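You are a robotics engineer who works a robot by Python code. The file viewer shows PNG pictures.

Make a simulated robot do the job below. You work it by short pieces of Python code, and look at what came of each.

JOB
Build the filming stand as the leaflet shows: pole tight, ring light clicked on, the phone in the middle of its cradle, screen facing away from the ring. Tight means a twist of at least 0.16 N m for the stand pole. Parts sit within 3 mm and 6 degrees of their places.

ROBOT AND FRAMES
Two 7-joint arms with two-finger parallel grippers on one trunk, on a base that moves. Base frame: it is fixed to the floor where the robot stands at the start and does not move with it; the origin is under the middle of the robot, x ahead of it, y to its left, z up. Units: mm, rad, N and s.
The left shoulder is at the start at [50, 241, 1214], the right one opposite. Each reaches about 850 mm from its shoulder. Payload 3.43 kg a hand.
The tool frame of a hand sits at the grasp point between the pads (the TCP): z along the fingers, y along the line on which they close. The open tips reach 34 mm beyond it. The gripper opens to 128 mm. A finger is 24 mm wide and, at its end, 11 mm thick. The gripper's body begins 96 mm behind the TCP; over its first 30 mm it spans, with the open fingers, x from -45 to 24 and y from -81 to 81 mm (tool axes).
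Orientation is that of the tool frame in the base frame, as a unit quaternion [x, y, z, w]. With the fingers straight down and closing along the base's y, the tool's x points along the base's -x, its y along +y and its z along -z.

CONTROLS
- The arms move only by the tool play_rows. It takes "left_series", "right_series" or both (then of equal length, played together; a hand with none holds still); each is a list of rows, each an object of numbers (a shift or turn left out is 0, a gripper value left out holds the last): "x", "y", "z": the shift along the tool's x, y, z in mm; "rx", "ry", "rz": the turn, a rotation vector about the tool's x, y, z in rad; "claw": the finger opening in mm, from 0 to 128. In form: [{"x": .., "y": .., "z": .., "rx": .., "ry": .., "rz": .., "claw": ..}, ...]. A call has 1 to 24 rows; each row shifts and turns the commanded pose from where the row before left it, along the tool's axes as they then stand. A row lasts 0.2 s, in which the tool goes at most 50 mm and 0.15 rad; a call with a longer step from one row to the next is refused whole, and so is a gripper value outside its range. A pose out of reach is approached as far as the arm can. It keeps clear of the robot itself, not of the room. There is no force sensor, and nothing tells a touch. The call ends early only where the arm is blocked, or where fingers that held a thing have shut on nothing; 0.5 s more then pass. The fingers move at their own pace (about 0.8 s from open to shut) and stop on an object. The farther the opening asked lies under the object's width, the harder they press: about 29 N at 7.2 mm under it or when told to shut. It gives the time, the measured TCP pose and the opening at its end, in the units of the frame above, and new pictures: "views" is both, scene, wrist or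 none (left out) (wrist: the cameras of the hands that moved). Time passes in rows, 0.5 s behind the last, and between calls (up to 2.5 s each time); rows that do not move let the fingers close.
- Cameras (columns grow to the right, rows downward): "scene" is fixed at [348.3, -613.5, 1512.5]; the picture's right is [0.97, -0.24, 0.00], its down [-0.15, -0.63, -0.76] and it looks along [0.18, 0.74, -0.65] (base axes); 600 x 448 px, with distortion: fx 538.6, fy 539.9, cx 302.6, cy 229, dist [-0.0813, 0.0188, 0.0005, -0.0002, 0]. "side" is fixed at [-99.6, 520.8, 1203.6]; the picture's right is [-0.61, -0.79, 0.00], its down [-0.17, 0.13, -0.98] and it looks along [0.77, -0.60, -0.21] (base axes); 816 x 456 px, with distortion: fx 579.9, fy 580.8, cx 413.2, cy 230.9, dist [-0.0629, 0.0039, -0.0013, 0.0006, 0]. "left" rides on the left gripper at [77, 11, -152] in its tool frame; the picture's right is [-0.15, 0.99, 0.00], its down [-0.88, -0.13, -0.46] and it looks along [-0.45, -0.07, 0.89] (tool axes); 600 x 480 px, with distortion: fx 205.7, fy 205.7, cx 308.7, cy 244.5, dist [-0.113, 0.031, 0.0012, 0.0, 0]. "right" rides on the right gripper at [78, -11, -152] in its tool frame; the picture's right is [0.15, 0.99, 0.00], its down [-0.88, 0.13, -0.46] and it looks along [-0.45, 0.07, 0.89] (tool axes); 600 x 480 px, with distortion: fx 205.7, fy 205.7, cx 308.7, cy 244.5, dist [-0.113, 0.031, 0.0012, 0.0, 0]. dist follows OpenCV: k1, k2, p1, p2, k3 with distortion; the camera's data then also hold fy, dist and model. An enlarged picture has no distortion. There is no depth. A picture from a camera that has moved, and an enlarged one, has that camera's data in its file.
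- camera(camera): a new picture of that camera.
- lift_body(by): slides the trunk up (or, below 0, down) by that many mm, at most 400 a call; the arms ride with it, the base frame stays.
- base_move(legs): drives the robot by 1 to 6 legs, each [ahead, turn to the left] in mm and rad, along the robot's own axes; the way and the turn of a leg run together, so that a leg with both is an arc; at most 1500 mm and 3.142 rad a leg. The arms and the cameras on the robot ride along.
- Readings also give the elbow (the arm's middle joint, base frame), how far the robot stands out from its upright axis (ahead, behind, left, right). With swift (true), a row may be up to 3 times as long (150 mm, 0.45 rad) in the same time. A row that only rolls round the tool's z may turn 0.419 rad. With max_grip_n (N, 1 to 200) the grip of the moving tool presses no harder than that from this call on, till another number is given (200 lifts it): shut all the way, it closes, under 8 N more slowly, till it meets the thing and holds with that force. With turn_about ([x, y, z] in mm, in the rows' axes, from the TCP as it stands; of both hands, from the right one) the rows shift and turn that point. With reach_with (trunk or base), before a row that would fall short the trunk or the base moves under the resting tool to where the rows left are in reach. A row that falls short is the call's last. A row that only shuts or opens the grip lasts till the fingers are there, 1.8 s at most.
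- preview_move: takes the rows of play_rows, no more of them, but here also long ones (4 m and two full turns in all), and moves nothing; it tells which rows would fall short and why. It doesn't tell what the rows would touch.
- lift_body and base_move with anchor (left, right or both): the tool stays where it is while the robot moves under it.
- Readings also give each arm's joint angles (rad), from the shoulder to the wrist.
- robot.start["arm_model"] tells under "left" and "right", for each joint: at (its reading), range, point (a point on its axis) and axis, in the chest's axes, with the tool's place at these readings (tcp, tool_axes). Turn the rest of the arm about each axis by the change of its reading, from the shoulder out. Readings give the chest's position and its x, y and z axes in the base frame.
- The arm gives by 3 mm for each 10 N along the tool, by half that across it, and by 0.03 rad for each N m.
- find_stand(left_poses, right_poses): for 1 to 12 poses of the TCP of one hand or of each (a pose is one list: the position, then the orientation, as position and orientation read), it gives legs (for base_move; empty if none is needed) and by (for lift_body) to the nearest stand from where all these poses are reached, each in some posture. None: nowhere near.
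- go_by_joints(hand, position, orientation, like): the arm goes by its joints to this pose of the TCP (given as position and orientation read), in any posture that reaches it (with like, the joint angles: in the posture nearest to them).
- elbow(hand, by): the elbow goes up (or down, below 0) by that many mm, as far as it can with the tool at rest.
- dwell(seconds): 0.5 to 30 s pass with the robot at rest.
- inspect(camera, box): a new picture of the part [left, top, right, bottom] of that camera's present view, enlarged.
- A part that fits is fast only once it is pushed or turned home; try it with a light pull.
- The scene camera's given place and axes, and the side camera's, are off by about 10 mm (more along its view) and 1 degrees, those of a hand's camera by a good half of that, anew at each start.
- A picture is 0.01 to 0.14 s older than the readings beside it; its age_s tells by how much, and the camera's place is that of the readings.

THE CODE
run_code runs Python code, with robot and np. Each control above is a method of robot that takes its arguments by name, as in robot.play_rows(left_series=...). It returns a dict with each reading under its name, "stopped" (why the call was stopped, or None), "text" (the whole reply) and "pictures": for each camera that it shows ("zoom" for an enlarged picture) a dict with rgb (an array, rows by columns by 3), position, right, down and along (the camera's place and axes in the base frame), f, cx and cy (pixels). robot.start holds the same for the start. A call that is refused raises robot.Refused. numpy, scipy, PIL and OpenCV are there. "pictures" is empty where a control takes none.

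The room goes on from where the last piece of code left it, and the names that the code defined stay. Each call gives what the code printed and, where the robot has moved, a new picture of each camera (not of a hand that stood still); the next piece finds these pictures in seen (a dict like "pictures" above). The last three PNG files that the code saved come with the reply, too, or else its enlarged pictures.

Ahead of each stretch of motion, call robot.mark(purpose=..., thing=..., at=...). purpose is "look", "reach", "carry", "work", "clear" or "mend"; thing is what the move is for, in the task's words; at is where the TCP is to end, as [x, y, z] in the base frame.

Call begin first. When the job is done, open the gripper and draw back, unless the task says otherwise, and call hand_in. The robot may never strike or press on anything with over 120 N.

Request:
begin()

```text
The code runs in /workdir/runs/start0.
t: 0.0
left_position: [339.8, 154.4, 1218.1]
left_orientation: [-0.001, 1.0, -0.001, 0.0]
left_width: 128.0
left_joint angles: [2.227, 0.707, -1.527, 1.908, 2.215, -1.826, 1.299]
left_elbow: [246.9, 424.8, 1365.8]
right_position: [283.8, -109.8, 1143.9]
right_orientation: [0.0, 1.0, 0.001, 0.0]
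right_width: 127.8
right_joint angles: [1.73, 0.545, -1.096, 2.189, -1.112, 1.925, -1.379]
right_elbow: [320.7, -385.7, 1265.6]
trunk travel left (down, up): [-385.0, 16.0]
robot x, y, heading: [-1.4, -0.6, -0.003]
stands out: [384.0, 280.0, 487.0, 454.0]
chest position: [1.3, 0.8, 1213.3]
chest axes: [[1.0, 0.0, 0.0], [0.0, 1.0, 0.0], [0.0, 0.0, 1.0]]
at 0 s; pictures: scene, right, left, side
```

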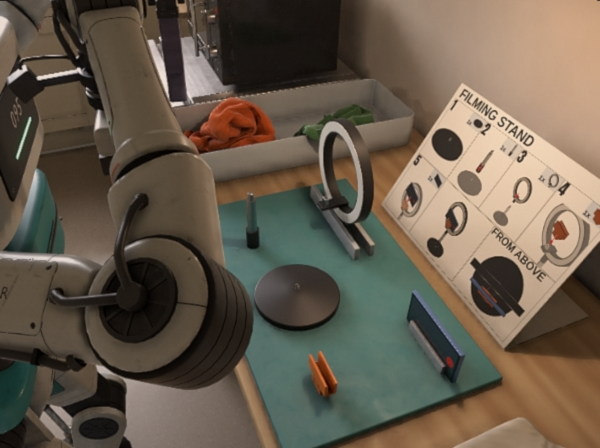

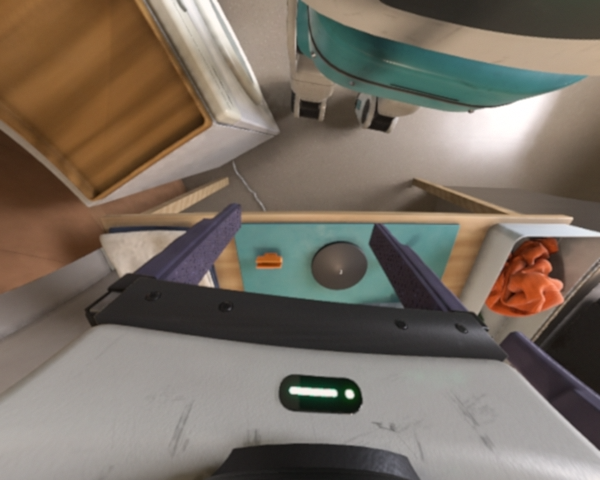

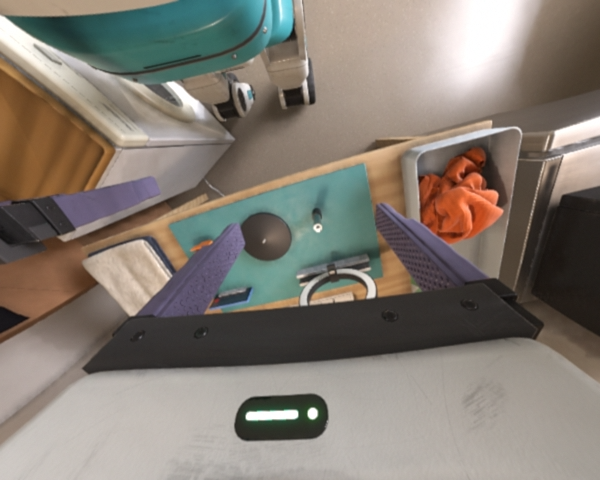

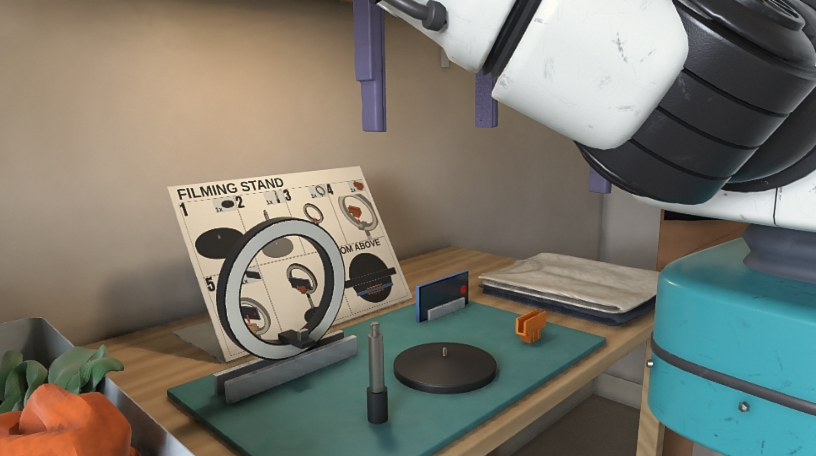

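```python
from PIL import Image
import cv2
def save(p,name):
    Image.fromarray(np.asarray(p['rgb']).astype(np.uint8)).save(name)
r=robot.inspect(camera='scene',box=[380,70,600,350]); print(r['text']); z=r['pictures']['zoom']; print({k:(v if k!='rgb' else v.shape) for k,v in z.items()}); save(z,'a.png')
r=robot.inspect(camera='scene',box=[420,90,560,230]); save(r['pictures']['zoom'],'b.png')
r=robot.inspect(camera='scene',box=[385,150,495,270]); save(r['pictures']['zoom'],'c.png')
print(robot.start.keys()); print(robot.start['arm_model'])
```

```text
1.55 times; it has an f, cx and cy of its own
{'position': array([ 348.3, -613.5, 1512.5]), 'right': array([ 0.9718, -0.2359,  0.    ]), 'down': array([-0.1525, -0.628 , -0.7631]), 'along': array([ 0.18  ,  0.7416, -0.6462]), 'f': 835.9, 'cx': 104.9, 'cy': 254.1, 'age_s': 0.015, 'rgb': (447, 600, 3)}
dict_keys(['stopped', 'text', 't', 'left_position', 'left_orientation', 'left_width', 'left_joint angles', 'left_elbow', 'right_position', 'right_orientation', 'right_width', 'right_joint angles', 'right_elbow', 'trunk travel left (down, up)', 'robot x, y, heading', 'stands out', 'chest position', 'chest axes', 'pictures', 'arm_model'])
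{'left': {'at': [2.22774, 0.70756, -1.52699, 1.90799, 2.21535, -1.82596, 1.29835], 'range': [[-1.15192, 2.96706], [-0.40143, 2.56563], [-2.56563, 2.56563], [0.03491, 2.51327], [-2.86234, 2.86234], [-2.00713, 2.00713], [-3.00197, 3.00197]], 'point': [[50.0, 176.8, 0.0], [50.0, 241.2, 0.0], [106.0, 301.6, 43.2], [246.3, 427.5, 152.5], [285.9, 345.3, 188.4], [339.1, 155.3, 240.1], [339.1, 155.2, 185.1]], 'axis': [[0.0, -1.0, 0.0], [-0.6107, 0.0, 0.7919], [-0.6018, -0.65, -0.4641], [0.6327, -0.0333, -0.7737], [-0.2608, 0.9315, -0.2534], [-0.963, -0.2695, 0.0008], [0.0004, 0.0012, 1.0]], 'slides': [False, False, False, False, False, False, False], 'tcp': [339.0, 155.0, 4.1], 'tool_axes': [[-1.0, -0.0004, 0.0004], [-0.0004, 1.0, -0.0012], [-0.0004, -0.0012, -1.0]]}, 'right': {'at': [1.73032, 0.54437, -1.09659, 2.18777, -1.11212, 1.9251, -1.37933], 'range': [[-1.15192, 2.96706], [-0.40143, 2.56563], [-2.56563, 2.56563], [0.03491, 2.51327], [-2.86234, 2.86234], [-2.00713, 2.00713], [-3.00197, 3.00197]], 'point': [[50.0, -176.7, 0.0], [50.0, -241.1, 0.0], [128.5, -289.3, 12.6], [319.5, -386.5, 52.6], [320.7, -297.7, 94.4], [284.6, -110.0, 165.5], [284.5, -109.9, 110.5]], 'axis': [[0.0, -1.0, 0.0], [0.1589, 0.0, -0.9873], [0.8446, -0.5178, 0.1359], [-0.3748, -0.3906, 0.8408], [-0.1769, 0.9204, 0.3487], [-0.982, -0.1891, 0.0011], [-0.0014, 0.0017, -1.0]], 'slides': [False, False, False, False, False, False, False], 'tcp': [284.3, -109.6, -70.5], 'tool_axes': [[-1.0, 0.0011, 0.0014], [0.0011, 1.0, 0.0017], [-0.0014, 0.0017, -1.0]]}}
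at 0 s; pictures: a.png, b.png, c.png
```

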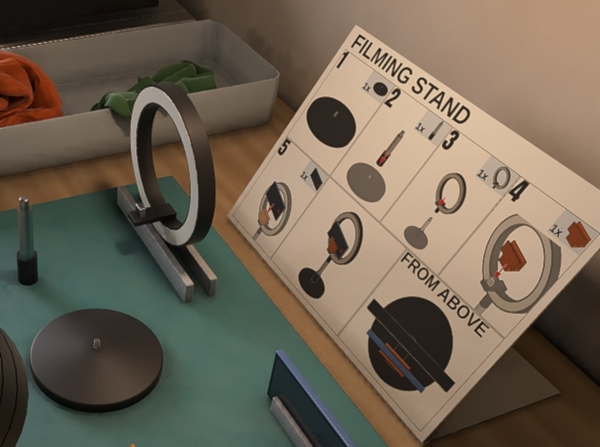

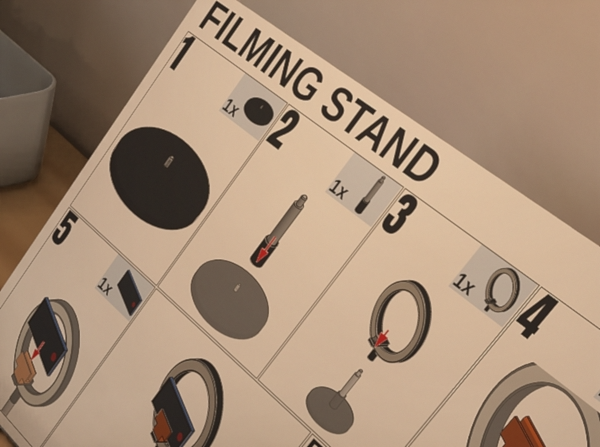

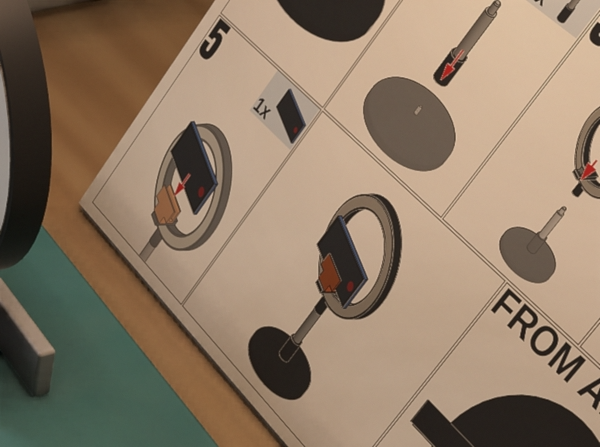

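```python
def zoom(cam,box,name=None):
    r=robot.inspect(camera=cam,box=box); z=r['pictures']['zoom']
    if name: save(z,name)
    return z
zoom('scene',[520,190,600,280],'a.png')
zoom('scene',[455,235,555,335],'b.png')
zoom('scene',[390,170,480,265],'c.png');
```

```text
at 0 s; pictures: a.png, b.png, c.png
```

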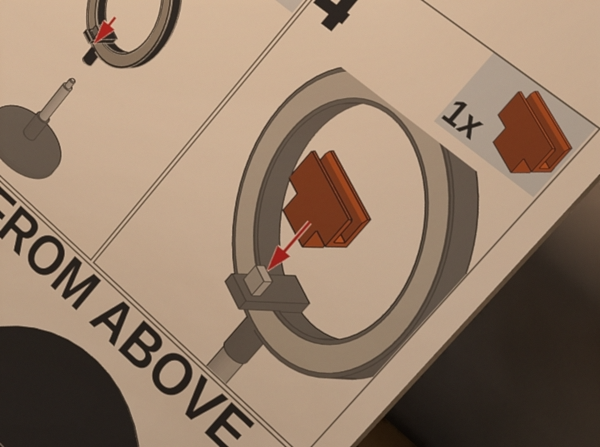

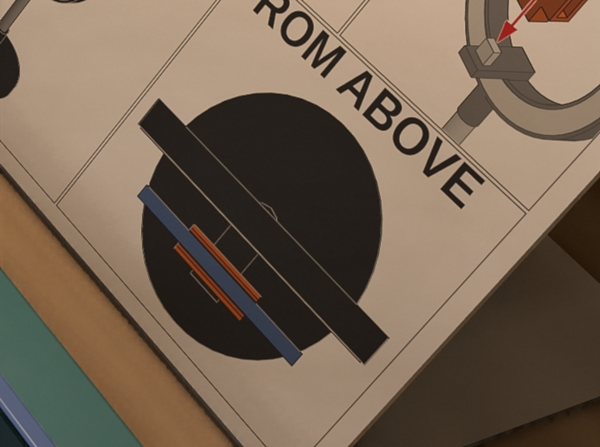

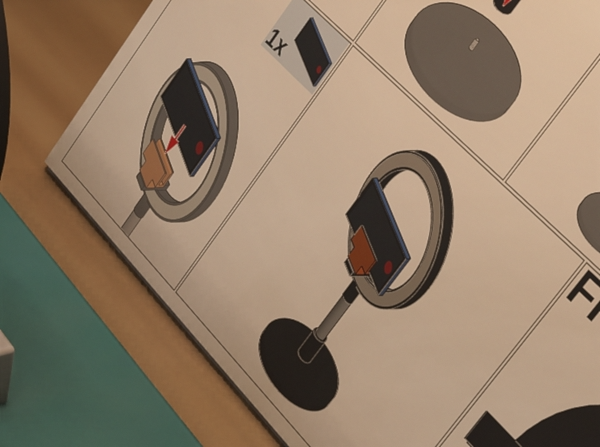

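```python
zs_ring=zoom('scene',[280,110,420,270],'a.png')
zs_pole=zoom('scene',[210,185,300,255],'b.png')
zs_base=zoom('scene',[245,255,350,335],'c.png')
```

```text
at 0 s; pictures: a.png, b.png, c.png
```

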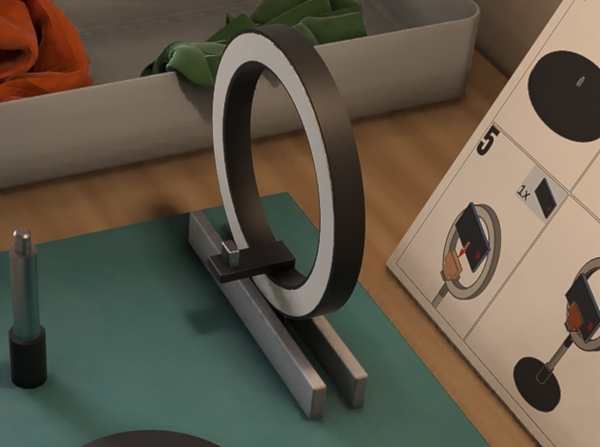

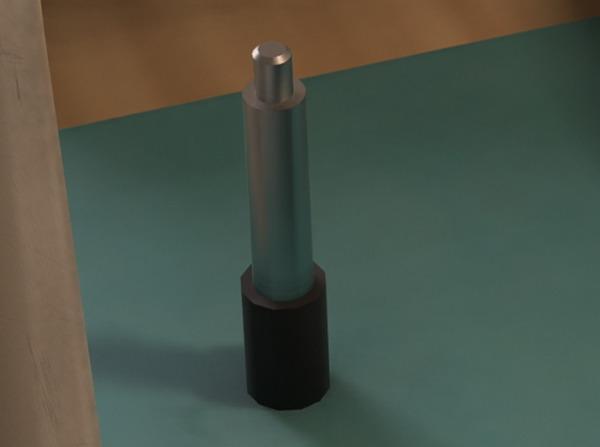

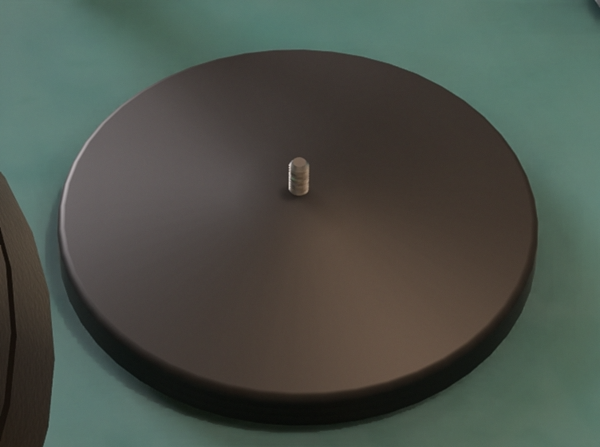

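```python
zs_cr=zoom('scene',[275,338,375,412],'a.png')
zs_ph=zoom('scene',[375,285,495,390],'b.png')
zs_blk=zoom('scene',[290,170,390,245],'c.png')
```

```text
at 0 s; pictures: a.png, b.png, c.png
```

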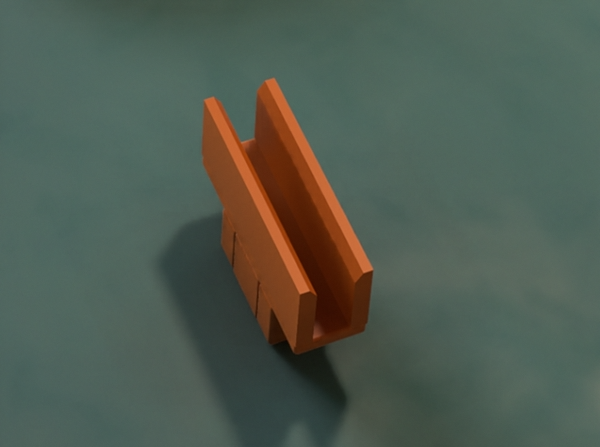

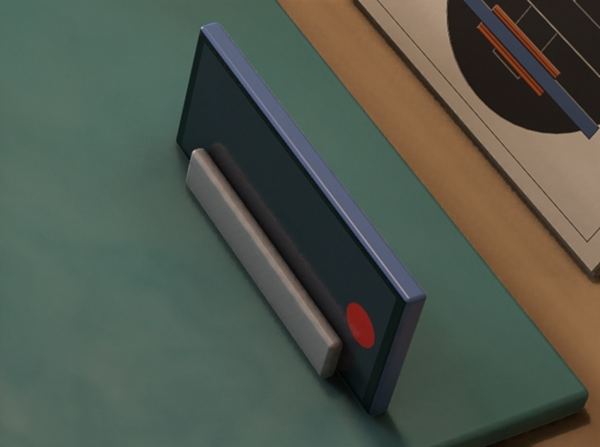

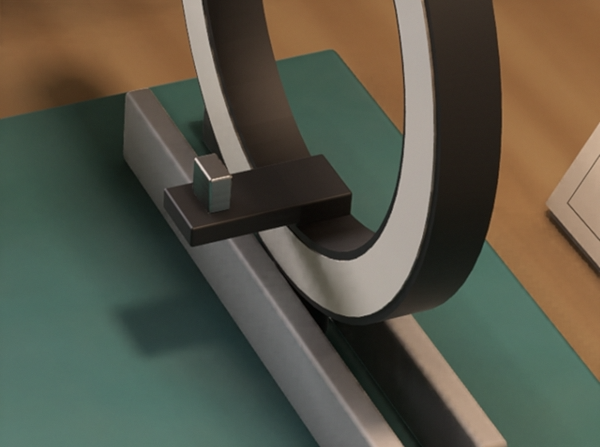

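```python
zd_ring=zoom('side',[190,205,380,410],'a.png')
zd_pole=zoom('side',[330,312,510,430],'b.png')
zd_cr=zoom('side',[405,262,565,352],'c.png')
```

```text
at 0 s; pictures: a.png, b.png, c.png
```

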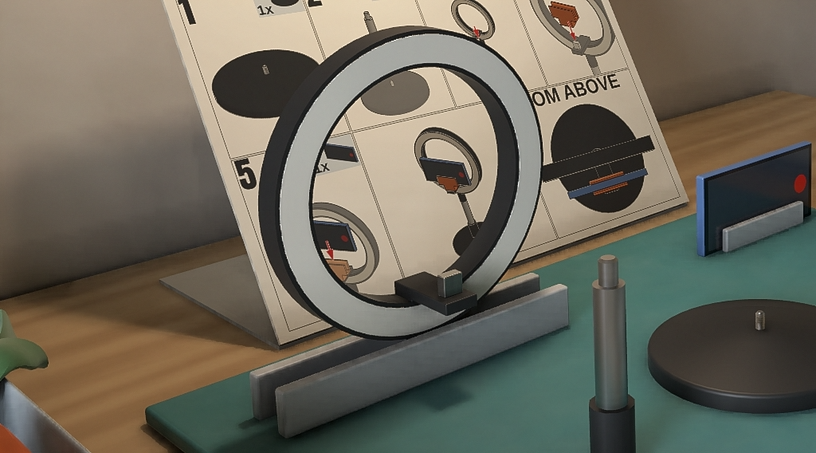

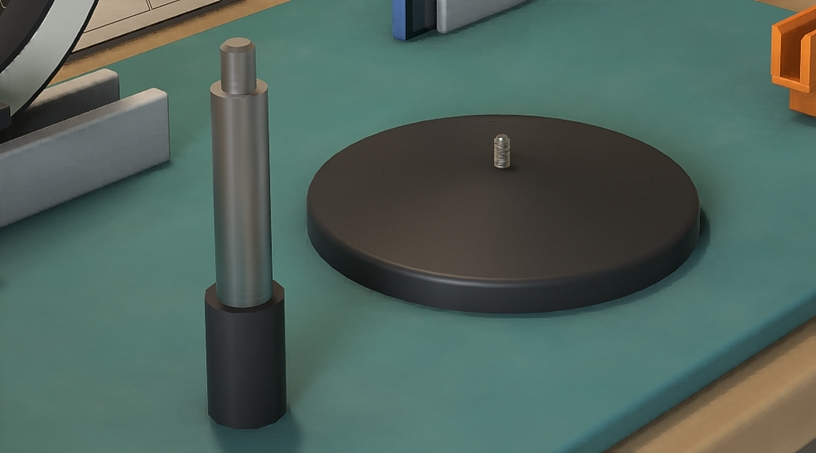

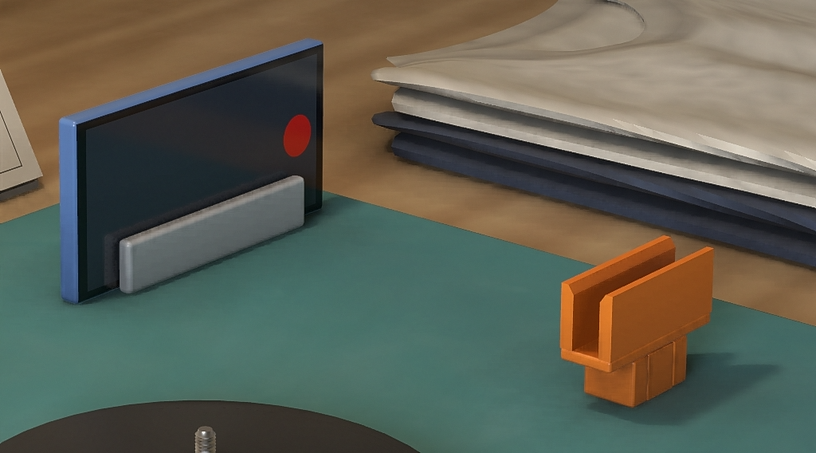

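```python
zl=zoom('left',[170,150,410,330],'a.png')
zr=zoom('right',[225,190,475,330],'b.png')
zd_blk=zoom('side',[255,310,345,370],'c.png')
for k,p in robot.start['pictures'].items(): print(k,{a:(v if a!='rgb' else v.shape) for a,v in p.items()})
for p in (zl,zr): print({a:(v if a!='rgb' else v.shape) for a,v in p.items()})
```

```text
scene {'position': array([ 348.3, -613.5, 1512.5]), 'right': array([ 0.9718, -0.2359,  0.    ]), 'down': array([-0.1525, -0.628 , -0.7631]), 'along': array([ 0.18  ,  0.7416, -0.6462]), 'f': 538.6, 'cx': 302.6, 'cy': 229.0, 'fy': 539.9, 'dist': array([-0.0813,  0.0188,  0.0005, -0.0002,  0.    ]), 'model': 'radial', 'age_s': 0.015, 'rgb': (448, 600, 3)}
right {'position': array([ 207.2, -121. , 1294.6]), 'right': array([-0.1456,  0.9894,  0.0015]), 'down': array([0.8816, 0.129 , 0.4539]), 'along': array([ 0.4489,  0.0674, -0.8911]), 'f': 205.7, 'cx': 308.7, 'cy': 244.5, 'fy': 205.7, 'dist': array([-0.113 ,  0.031 ,  0.0012,  0.    ,  0.    ]), 'model': 'radial', 'age_s': 0.015, 'rgb': (480, 600, 3)}
left {'position': array([ 261.4,  167.7, 1370. ]), 'right': array([ 0.145 ,  0.9895, -0.001 ]), 'down': array([ 0.8813, -0.1287,  0.4547]), 'along': array([ 0.4497, -0.0667, -0.8906]), 'f': 205.7, 'cx': 308.7, 'cy': 244.5, 'fy': 205.7, 'dist': array([-0.113 ,  0.031 ,  0.0012,  0.    ,  0.    ]), 'model': 'radial', 'age_s': 0.023, 'rgb': (480, 600, 3)}
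side {'position': array([ -99.6,  520.8, 1203.6]), 'right': array([-0.6125, -0.7905,  0.    ]), 'down': array([-0.1681,  0.1303, -0.9771]), 'along': array([ 0.7724, -0.5985, -0.2127]), 'f': 579.9, 'cx': 413.2, 'cy': 230.9, 'fy': 580.8, 'dist': array([-0.0629,  0.0039, -0.0013,  0.0006,  0.    ]), 'model': 'radial', 'age_s': 0.042, 'rgb': (456, 816, 3)}
{'position': array([ 261.4,  167.7, 1370. ]), 'right': array([ 0.145 ,  0.9895, -0.001 ]), 'down': array([ 0.8813, -0.1287,  0.4547]), 'along': array([ 0.4497, -0.0667, -0.8906]), 'f': 482.6, 'cx': 349.8, 'cy': 251.8, 'age_s': 0.023, 'rgb': (479, 600, 3)}
{'position': array([ 207.2, -121. , 1294.6]), 'right': array([-0.1456,  0.9894,  0.0015]), 'down': array([0.8816, 0.129 , 0.4539]), 'along': array([ 0.4489,  0.0674, -0.8911]), 'f': 461.2, 'cx': 194.7, 'cy': 201.6, 'age_s': 0.015, 'rgb': (479, 600, 3)}
at 0 s; pictures: a.png, b.png, c.png
```

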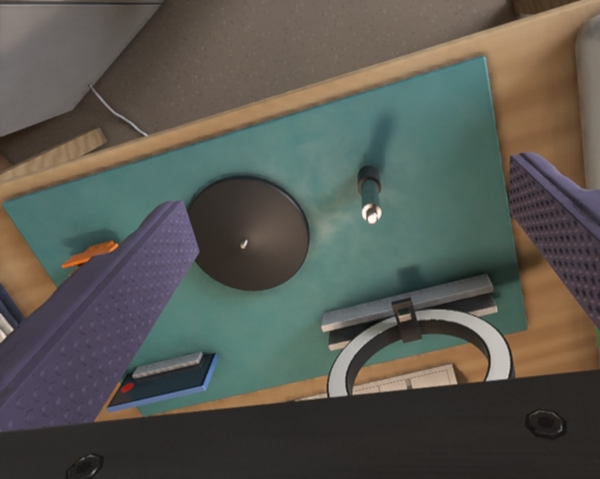

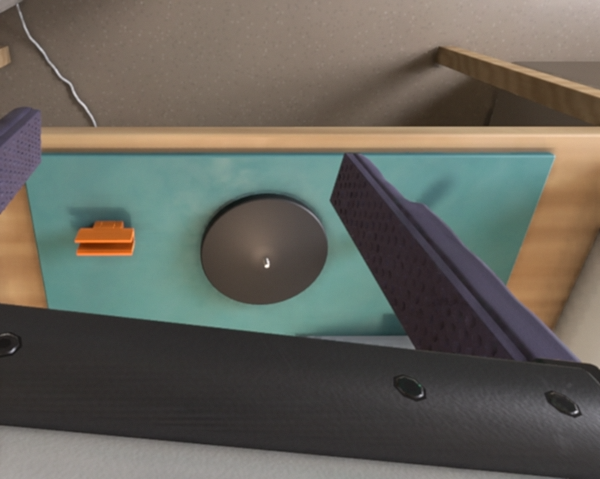

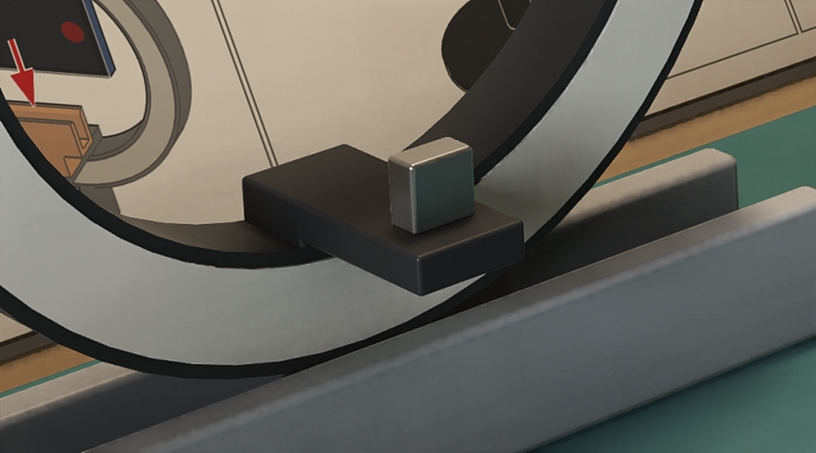

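```python
from scipy.spatial.transform import Rotation as Rot
from scipy.optimize import least_squares
np.set_printoptions(precision=2,suppress=True,linewidth=150)
def camR(p): 
    M=np.array([p['right'],p['down'],p['along']],float).T
    u,s,vt=np.linalg.svd(M); return u@vt
def nrm(p,uv):
    if 'dist' in p and p['dist'] is not None:
        K=np.array([[p['f'],0,p['cx']],[0,p.get('fy',p['f']),p['cy']],[0,0,1.]])
        q=cv2.undistortPointsIter(np.array([[uv]],float),K,np.array(p['dist'],float),None,None,(3,100,1e-10))[0,0]
        return np.array([q[0],q[1],1.])
    return np.array([(uv[0]-p['cx'])/p['f'],(uv[1]-p['cy'])/p.get('fy',p['f']),1.])
def ray0(p,uv):
    d=camR(p)@nrm(p,uv); return np.array(p['position'],float),d/np.linalg.norm(d)
def tri(rays):
    A=np.zeros((3,3));b=np.zeros(3)
    for o,d in rays:
        M=np.eye(3)-np.outer(d,d);A+=M;b+=M@o
    X=np.linalg.solve(A,b)
    return X,[round(float(np.linalg.norm(np.cross(X-o,d))),1) for o,d in rays]
print('stud',tri([ray0(zs_base,(299,162)),ray0(zd_pole,(502,136)),ray0(zl,(243,246)),ray0(zr,(267,265))]))
print('pole',tri([ray0(zs_pole,(272,49)),ray0(zd_pole,(237,42)),ray0(zl,(372,215))]))
print('cr',tri([ray0(zs_cr,(305,292)),ray0(zd_cr,(710,248)),ray0(zr,(76,242))]))
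print('ph',tri([ray0(zs_ph,(417,297)),ray0(zd_cr,(316,41)),ray0(zl,(108,410))]))
zf1=zoom('side',[330,60,420,140],'a.png')
zf2=zoom('side',[445,65,535,140],'b.png')
zf3=zoom('side',[560,150,650,205],'c.png')
```

```text
stud (array([492.23,   4.27, 858.62]), [4.7, 0.7, 1.9, 2.6])
pole (array([440.49, 159.75, 946.91]), [3.6, 3.6, 2.9])
cr (array([ 482.99, -208.67,  870.43]), [3.7, 1.0, 4.1])
ph (array([ 682.85, -218.67,  892.95]), [6.6, 1.8, 5.4])
at 0 s; pictures: a.png, b.png, c.png
```

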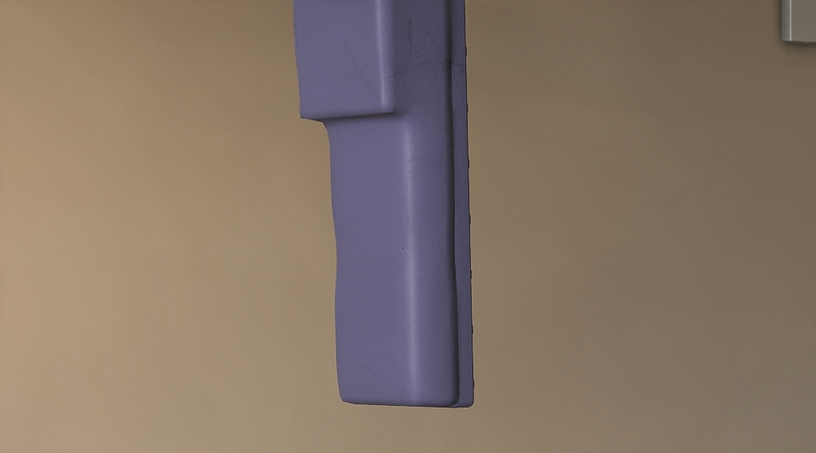

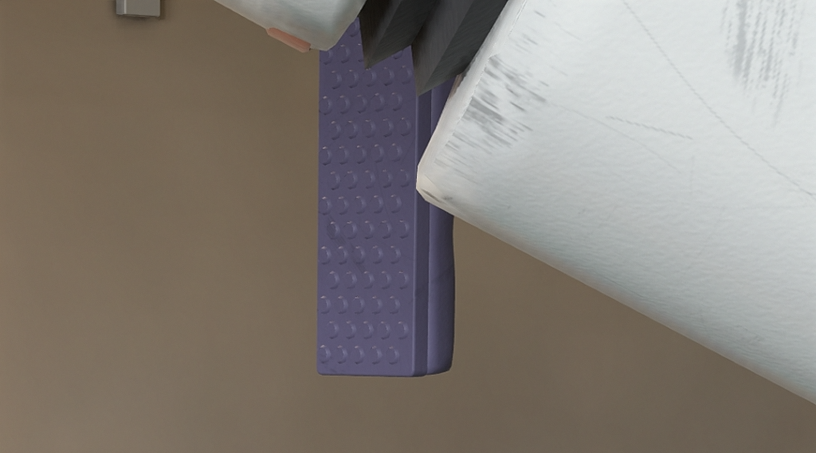

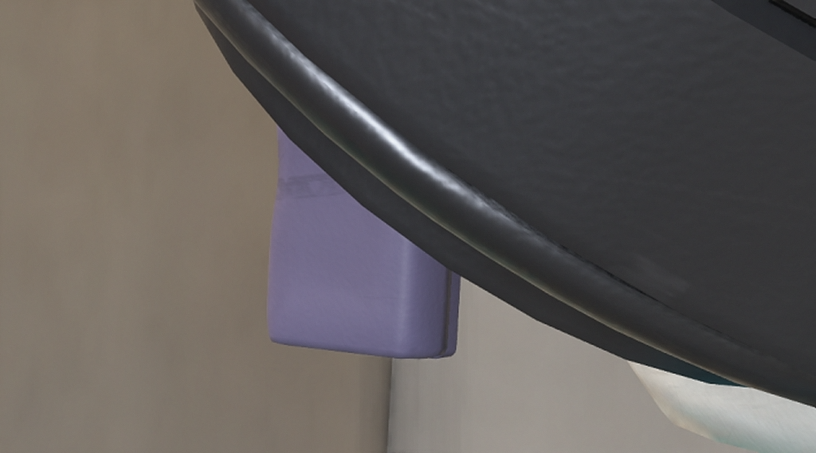

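```python
zl1=zoom('left',[215,205,295,269],'a.png')
zl2=zoom('left',[285,195,395,295],'b.png')
zl3=zoom('left',[160,210,270,315],'c.png')
```

```text
at 0 s; pictures: a.png, b.png, c.png
```

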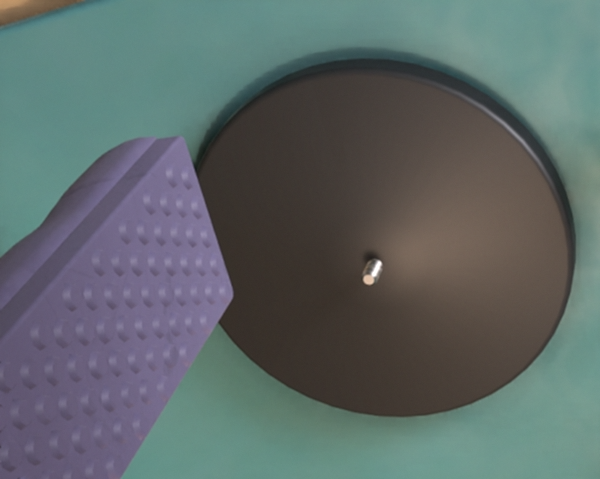

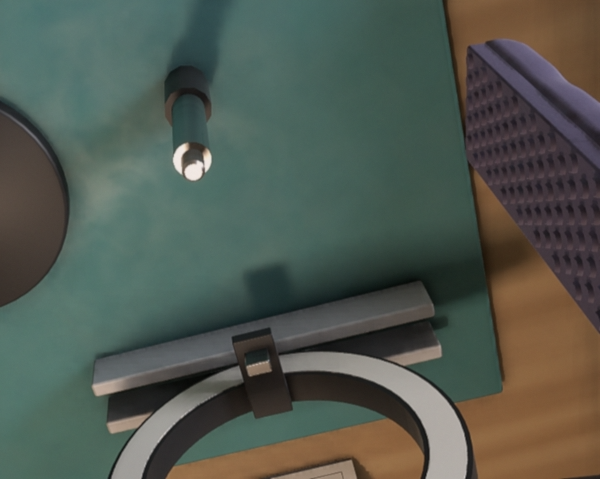

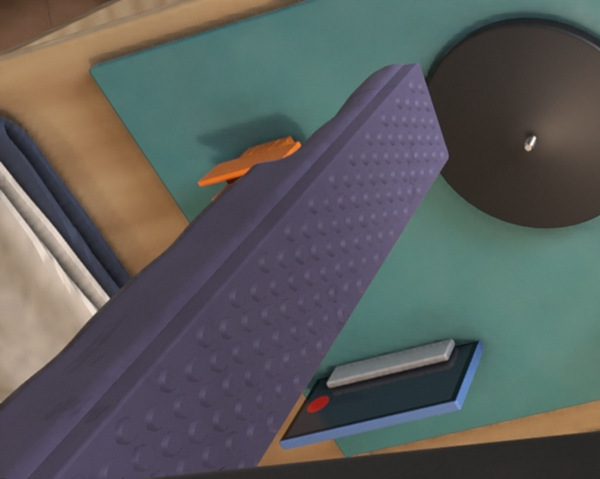

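```python
zr1=zoom('right',[205,195,305,280],'a.png')
zr2=zoom('right',[305,215,405,295],'b.png')
zr3=zoom('right',[410,195,510,275],'c.png')
```

```text
at 0 s; pictures: a.png, b.png, c.png
```

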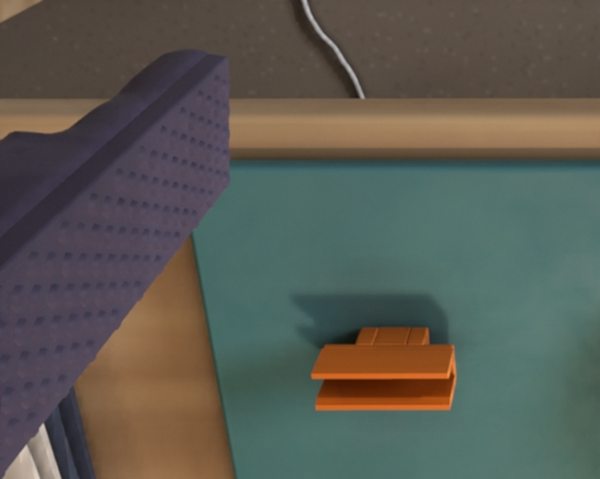

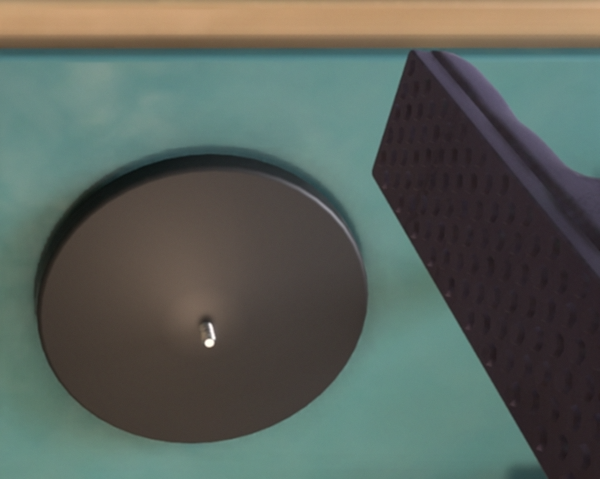

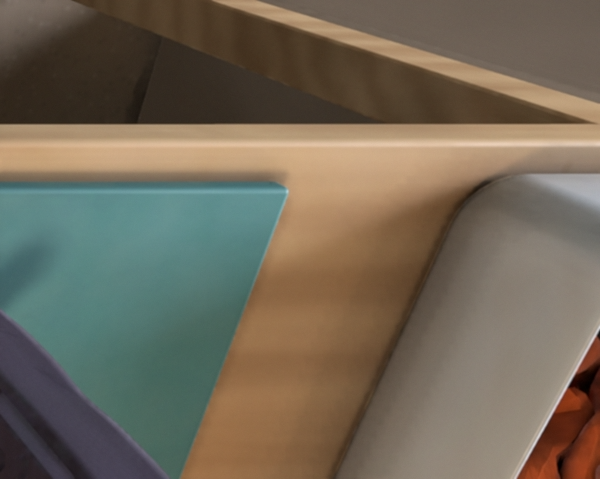

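```python
def sheet(zs,name,cols=2):
    ims=[np.asarray(z['rgb']) for z in zs]
    h=max(i.shape[0] for i in ims);w=max(i.shape[1] for i in ims)
    rows=(len(ims)+cols-1)//cols
    S=np.zeros((rows*h,cols*w,3),np.uint8)
    for k,i in enumerate(ims): S[(k//cols)*h:(k//cols)*h+i.shape[0],(k%cols)*w:(k%cols)*w+i.shape[1]]=i
    Image.fromarray(S).save(name)
zl4=zoom('left',[335,140,405,196],'a.png')
zd1=zoom('side',[500,300,636,376],'b.png')
zd2=zoom('side',[150,345,286,421],'c.png')
```

```text
at 0 s; pictures: a.png, b.png, c.png
```

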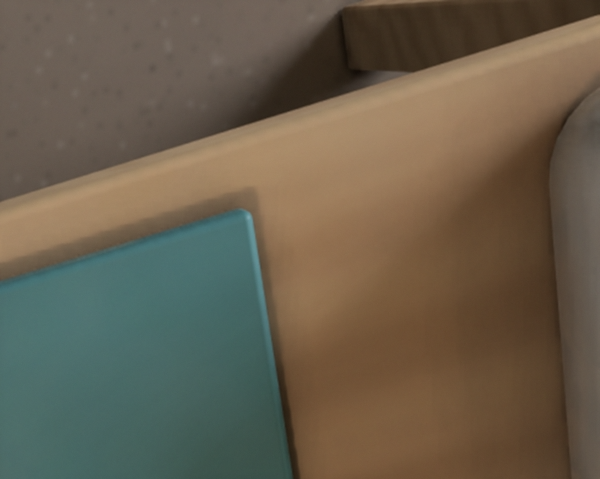

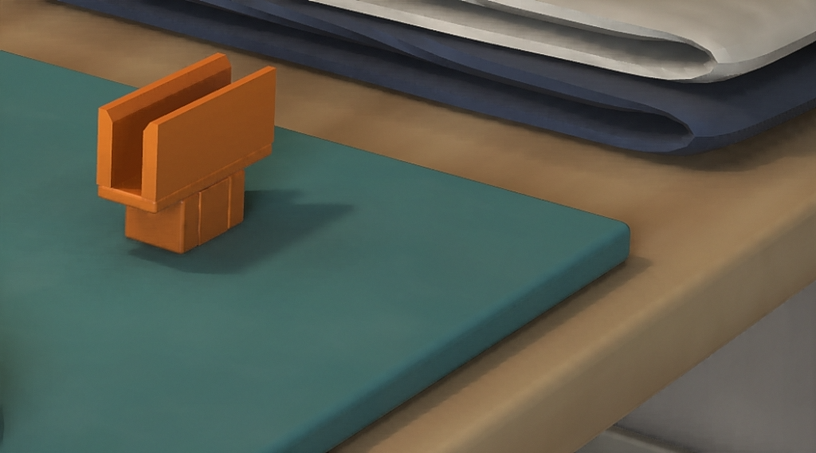

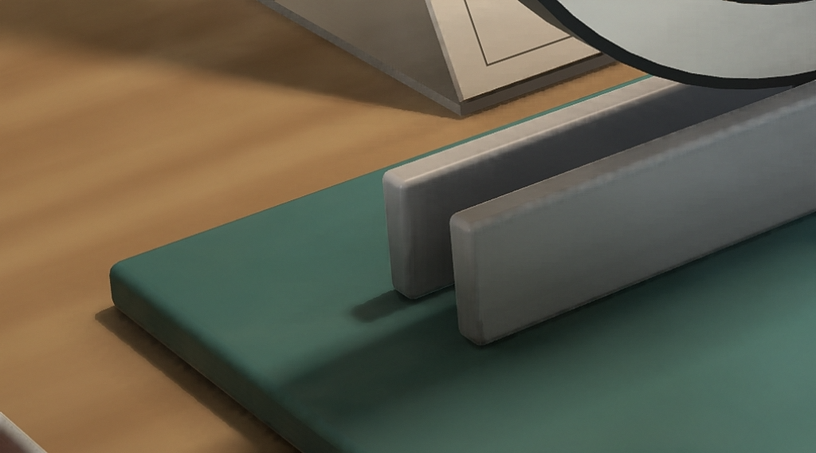

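```python
zd3=zoom('side',[155,150,375,250],'a.png')
zd4=zoom('side',[345,260,481,336],'b.png')
zs1=zoom('scene',[440,315,540,390],'c.png')
```

```text
at 0 s; pictures: a.png, b.png, c.png
```

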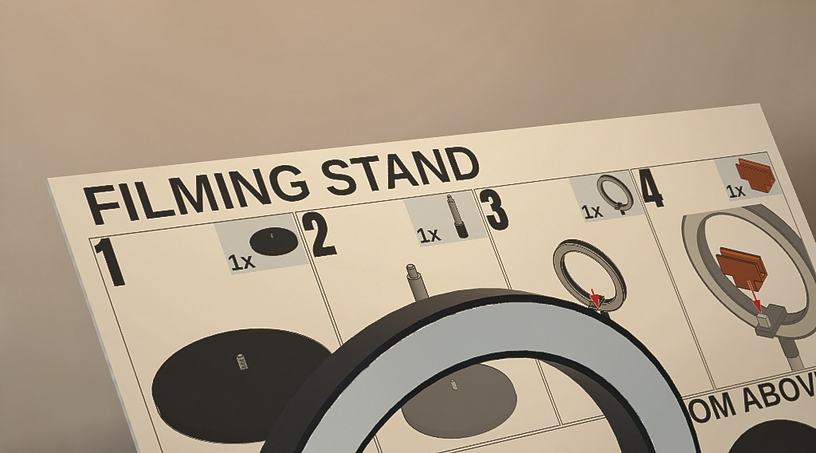

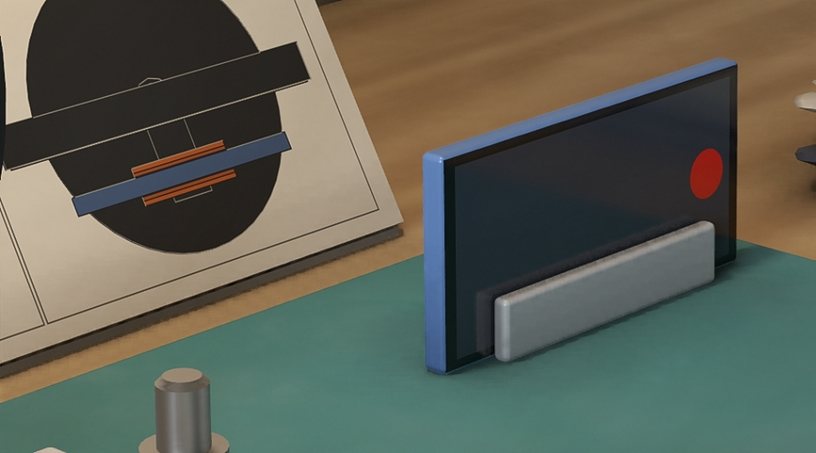

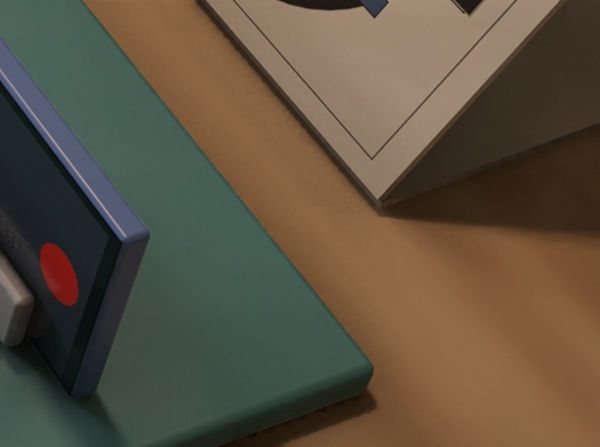

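```python
zs2=zoom('scene',[415,60,515,135],'a.png')
zs3=zoom('scene',[305,190,405,265],'b.png')
zd5=zoom('side',[285,305,421,381],'c.png')
```

```text
at 0 s; pictures: a.png, b.png, c.png
```

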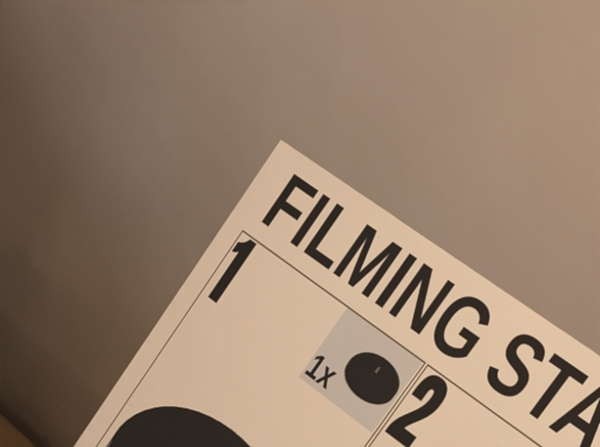

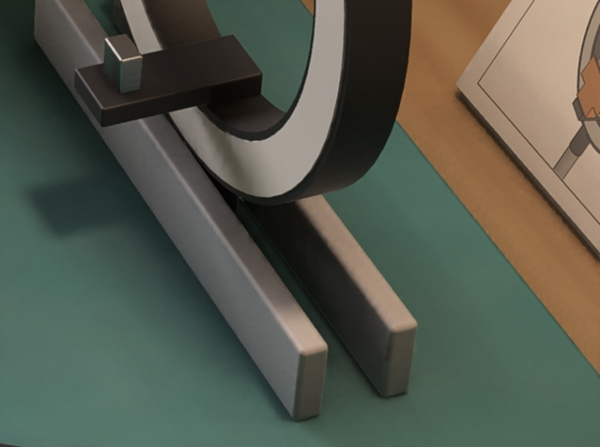

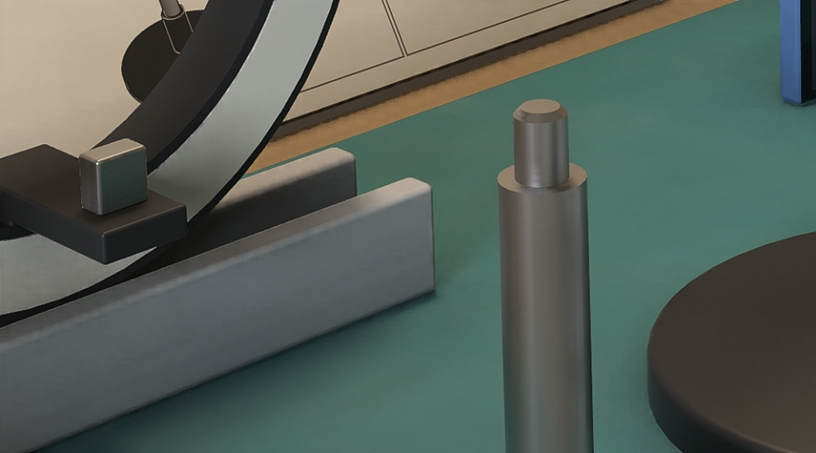

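```python
S0=robot.start
def pose_of(r,h): return np.array(r[h+'_position'],float),Rot.from_quat(r[h+'_orientation']).as_matrix()
print(S0['left_position'],S0['left_orientation'],S0['right_position'],S0['right_orientation'])
# shots: hand poses
SH={'L0':('left',)+pose_of(S0,'left'),'R0':('right',)+pose_of(S0,'right')}
NOM={}
for h,t in (('left',[77,11,-152]),('right',[78,-11,-152])):
    P,R=pose_of(S0,h); p=S0['pictures'][h]
    NOM[h]=(np.array(t,float),R.T@camR(p)); print(h,R.T@(p['position']-P))
for c in ('scene','side'): NOM[c]=(np.array(S0['pictures'][c]['position']),camR(S0['pictures'][c]))
OBS=[]  # (cam, shot, normalised, sigma, point)
def ob(cam,shot,p,pts,s=1.5):
    for n,uv in pts.items():
        k=uv[2] if len(uv)>2 else 1
        OBS.append((cam,shot,nrm(p,uv[:2])[:2],s*k/p['f'],n))
# finger pad tip corners: ('F',shot,sx,sy,width)
def F(shot,sx,sy,w=128): return ('F',shot,sx,sy,w)
ob('scene',None,zs_base,{'stud':(299,162)});ob('side',None,zd_pole,{'stud':(502,136)});ob('side',None,zd_cr,{'stud':(205,428.5)})
ob('left','L0',zl1,{'stud':(368.5,279.5),F('L0',1,-1):(183,136,1.5),F('L0',-1,-1):(234,296,1.5)})
ob('right','R0',zr2,{'stud':(209,342.5),F('R0',1,1):(411,49,1.5),F('R0',-1,1):(372,174,1.5)})
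ob('scene',None,zs_pole,{'pole':(272,49)});ob('side',None,zd5,{'pole':(540.5,106),'railR':(414,182,2),'rail2R':(337,151,2)})
ob('left','L0',zl2,{'pole':(193,171),F('L0',1,1):(467,45),F('L0',-1,1):(468,163,2),'peg':(259.5,368),'matB':(502,391,2),'b_fl':(270,331,1.5),'b_fr':(232,339,1.5),'b_br':(255,418,1.5),'b_bl':(293,409,1.5)})
ob('scene',None,zs_blk,{'peg':(212,166),'matB':(333,49,2),'b_fl':(163,189),'b_fr':(192,231),'b_br':(351,193),'b_bl':(323,153)})
ob('side',None,zd_blk,{'peg':(430,152),'b_fl':(420,257),'b_fr':(524,222),'b_br':(345,143),'b_bl':(243,177)},2)
ob('scene',None,zs3,{'railR':(313,347,2),'rail2R':(402,323,2),'lfBL':(477,83)})
ob('side',None,zd2,{'matB':(110,265,2),'lfBL':(488,65)})
ob('side',None,zd4,{'lfBR':(379,209),'dot':(706.5,173.5),'phR':(728,61,1.5),'phL':(433,154,1.5)})
ob('scene',None,zs1,{'lfBR':(372,159),'dot':(59,273.5),'matC':(373,366,2),'phR':(136,237,1.5)})
ob('scene',None,zs_ph,{'phL':(210,24,1.5)})
ob('left','L0',zl3,{'dot':(318.5,404),'matC':(346,457,1.5),'matD':(90,70,1.5),'phL':(460,405,1.5),'phR':(282,444.5,1.5),'c_nr':(198,183)})
ob('side',None,zd3,{'lfTL':(89.5,238.5),'lfTL0':(50,178),'lfTR':(768.5,152.5)})
ob('scene',None,zs2,{'lfTL':(243,231),'lfTL0':(281,140)})
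ob('side',None,zd1,{'matD':(630,225,2),'c_nr':(276,68),'c_nl':(158,124),'c_fl':(99,108),'c_fr':(218,53)})
ob('scene',None,zs_cr,{'c_nr':(300,294),'c_nl':(205,99),'c_fl':(274,78),'c_fr':(373,270)})
ob('right','R0',zr1,{'c_nr':(311,375),'c_nl':(449,374),'c_fl':(451,409.5),'c_fr':(315.5,410.5),F('R0',1,-1):(229,57,1.5),F('R0',-1,-1):(230,182,1.5)})
ob('right','R0',zr3,{'matA':(288,189,2)});ob('left','L0',zl4,{'matA':(249,212,2)})
SAMEZ=[['matA','matB','matC','matD'],['c_nr','c_nl','c_fl','c_fr'],['lfBL','lfBR'],['phL','phR']]
CAMS=['scene','side','left','right']
CAL={c:np.zeros(6) for c in CAMS}; SHD={}
def shotpose(s,d=None):
    h,P,R=SH[s]; d=SHD.get(s,np.zeros(6)) if d is None else d
    return P+d[:3],Rot.from_rotvec(d[3:]).as_matrix()@R
def campose(c,tool=None,cal=None):
    d=CAL[c] if cal is None else cal
    t,R=NOM[c]; t=t+R@d[:3]; R=R@Rot.from_rotvec(d[3:]).as_matrix()
    if tool is not None: return tool[0]+tool[1]@t,tool[1]@R
    return t,R
PTS={}
def BA(verbose=True):
    global FG,COV
    from collections import defaultdict
    cnt=defaultdict(set)
    for o in OBS:
        if not isinstance(o[4],tuple): cnt[o[4]].add((o[0],o[1]))
    names=[n for n in cnt if len(cnt[n])>1]; shots=list(SH)
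    obs=[o for o in OBS if isinstance(o[4],tuple) or o[4] in names]
    X0=[]
    for n in names:
        rs=[]
        for c,s,q,_,m in obs:
            if m==n:
                t,R=campose(c,shotpose(s) if s else None); d=R@np.r_[q,1]; rs.append((t,d/np.linalg.norm(d)))
        X0.append(tri(rs)[0])
    x0=np.r_[np.concatenate([CAL[c] for c in CAMS]),np.concatenate([SHD.get(s,np.zeros(6)) for s in shots]),np.zeros(3),np.concatenate(X0)]
    def un(x):
        cal={c:x[6*i:6*i+6] for i,c in enumerate(CAMS)};k=24
        sh={s:x[k+6*i:k+6*i+6] for i,s in enumerate(shots)};k+=6*len(shots)
        fg=x[k:k+3];k+=3
        return cal,sh,fg,{n:x[k+3*i:k+3*i+3] for i,n in enumerate(names)}
    def res(x):
        cal,sh,fg,pt=un(x);r=[]
        sp={s:shotpose(s,sh[s]) for s in shots};cp={}
        for c,s,q,sg,n in obs:
            if (c,s) not in cp: cp[c,s]=campose(c,sp[s] if s else None,cal[c])
            t,R=cp[c,s]
            if isinstance(n,tuple):
                P,RR=sp[n[1]];X=P+RR@np.array([n[2]*(12+fg[0]),n[3]*(n[4]/2+fg[1]),34+fg[2]])
            else: X=pt[n]
            v=R.T@(X-t); r+=list((v[:2]/v[2]-q)/sg)
        for c in CAMS:
            sg=np.array([6,6,10,.012,.012,.012])*(1 if c in('scene','side') else .55); r+=list(cal[c]/sg)
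        for s in shots: r+=list(sh[s]/np.array([.6,.6,.6,.002,.002,.002]))
        r+=list(fg/np.array([1,.7,1.]))
        for g in SAMEZ:
            z=np.array([pt[n][2] for n in g if n in pt]); r+=list((z-z.mean())/.4)
        return np.array(r)
    o=least_squares(res,x0,loss='soft_l1',x_scale='jac',f_scale=2)
    cal,sh,FG,pt=un(o.x);CAL.update(cal);SHD.update(sh);PTS.update(pt)
    sd=un(np.sqrt(np.diag(np.linalg.inv(o.jac.T@o.jac))))
    r=res(o.x)
    if verbose:
        for c in CAMS: print(c,cal[c][:3],np.degrees(cal[c][3:]),'sd',sd[0][c][:3])
        for s in shots: print(s,sh[s][:3],np.degrees(sh[s][3:]))
        print('fg',FG,'rms',np.sqrt(np.mean(r[:2*len(obs)]**2)))
        for n in names: print(n,pt[n],sd[3][n])
        for i,ob_ in enumerate(obs):
            if np.abs(r[2*i:2*i+2]).max()>2: print('res',ob_[0],ob_[1],ob_[4],r[2*i:2*i+2])
ob('side',None,zf2,{F('L0',-1,-1):(317,376,1.5),F('L0',1,-1):(413,377,1.5)})
ob('side',None,zf1,{F('L0',1,1):(474,407,2)})
ob('side',None,zf3,{F('R0',1,1):(456,356,2)})
BA()
```

```text
[339.8, 154.4, 1218.1] [-0.001, 1.0, -0.001, 0.0] [283.8, -109.8, 1143.9] [0.0, 1.0, 0.001, 0.0]
left [  78.37   13.15 -151.93]
right [  76.6   -10.9  -150.72]
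scene [ -0.67  -2.19 -18.23] [ 0.63  0.37 -1.2 ] sd [3.4  2.86 4.03]
side [ 2.04 -1.53  5.05] [ 0.32 -0.29  0.58] sd [1.9  1.88 2.81]
left [2.06 2.98 6.06] [-0.05 -0.16 -0.35] sd [0.65 0.84 1.4 ]
right [0.33 5.08 1.17] [0.03 0.09 0.06] sd [0.89 0.91 1.45]
L0 [-0.23 -0.08 -0.05] [-0.    0.02 -0.01]
R0 [ 0.24  0.13 -0.01] [ 0.02  0.02 -0.04]
fg [-0.19  0.99  0.26] rms 0.3145560665133664
stud [496.79   5.87 865.77] [1.65 1.01 2.05]
pole [443.77 159.79 956.83] [1.3  0.91 1.65]
railR [628.01  78.39 860.88] [2.37 1.4  2.41]
rail2R [659.03  83.32 861.12] [2.52 1.47 2.47]
peg [591.72 182.05 907.4 ] [2.   1.25 2.08]
matB [687.8  346.77 830.59] [2.89 2.12 2.61]
b_fl [578.2  191.5  893.48] [1.98 1.27 2.11]
b_fr [581.95 168.36 892.91] [1.99 1.23 2.11]
b_br [638.58 177.05 893.35] [2.25 1.37 2.22]
b_bl [635.54 199.96 893.29] [2.25 1.41 2.22]
lfBL [742.36 234.78 830.81] [2.94 1.81 2.75]
lfBR [ 807.1  -162.06  830.8 ] [3.47 1.81 2.82]
dot [ 684.72 -201.71  865.64] [2.75 1.72 2.46]
phR [ 691.23 -216.95  898.98] [2.78 1.8  2.34]
phL [671.55 -80.33 899.16] [2.55 1.5  2.32]
matC [ 772.08 -224.78  830.65] [3.44 2.08 2.62]
matD [ 418.04 -277.07  830.69] [2.04 2.88 2.59]
c_nr [ 488.59 -207.83  873.9 ] [1.81 1.58 2.06]
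lfTL [ 872.79  255.83 1057.8 ] [3.28 2.18 2.34]
lfTL0 [ 886.01  266.58 1084.66] [3.32 2.24 2.34]
c_nl [ 479.8  -148.25  873.94] [1.71 1.37 2.04]
c_fl [ 498.41 -145.55  873.83] [1.78 1.37 2.05]
c_fr [ 507.3  -205.16  873.86] [1.89 1.58 2.07]
matA [334.16 294.43 830.63] [1.54 1.73 2.62]
at 0 s; pictures: none, as the robot has not moved
```

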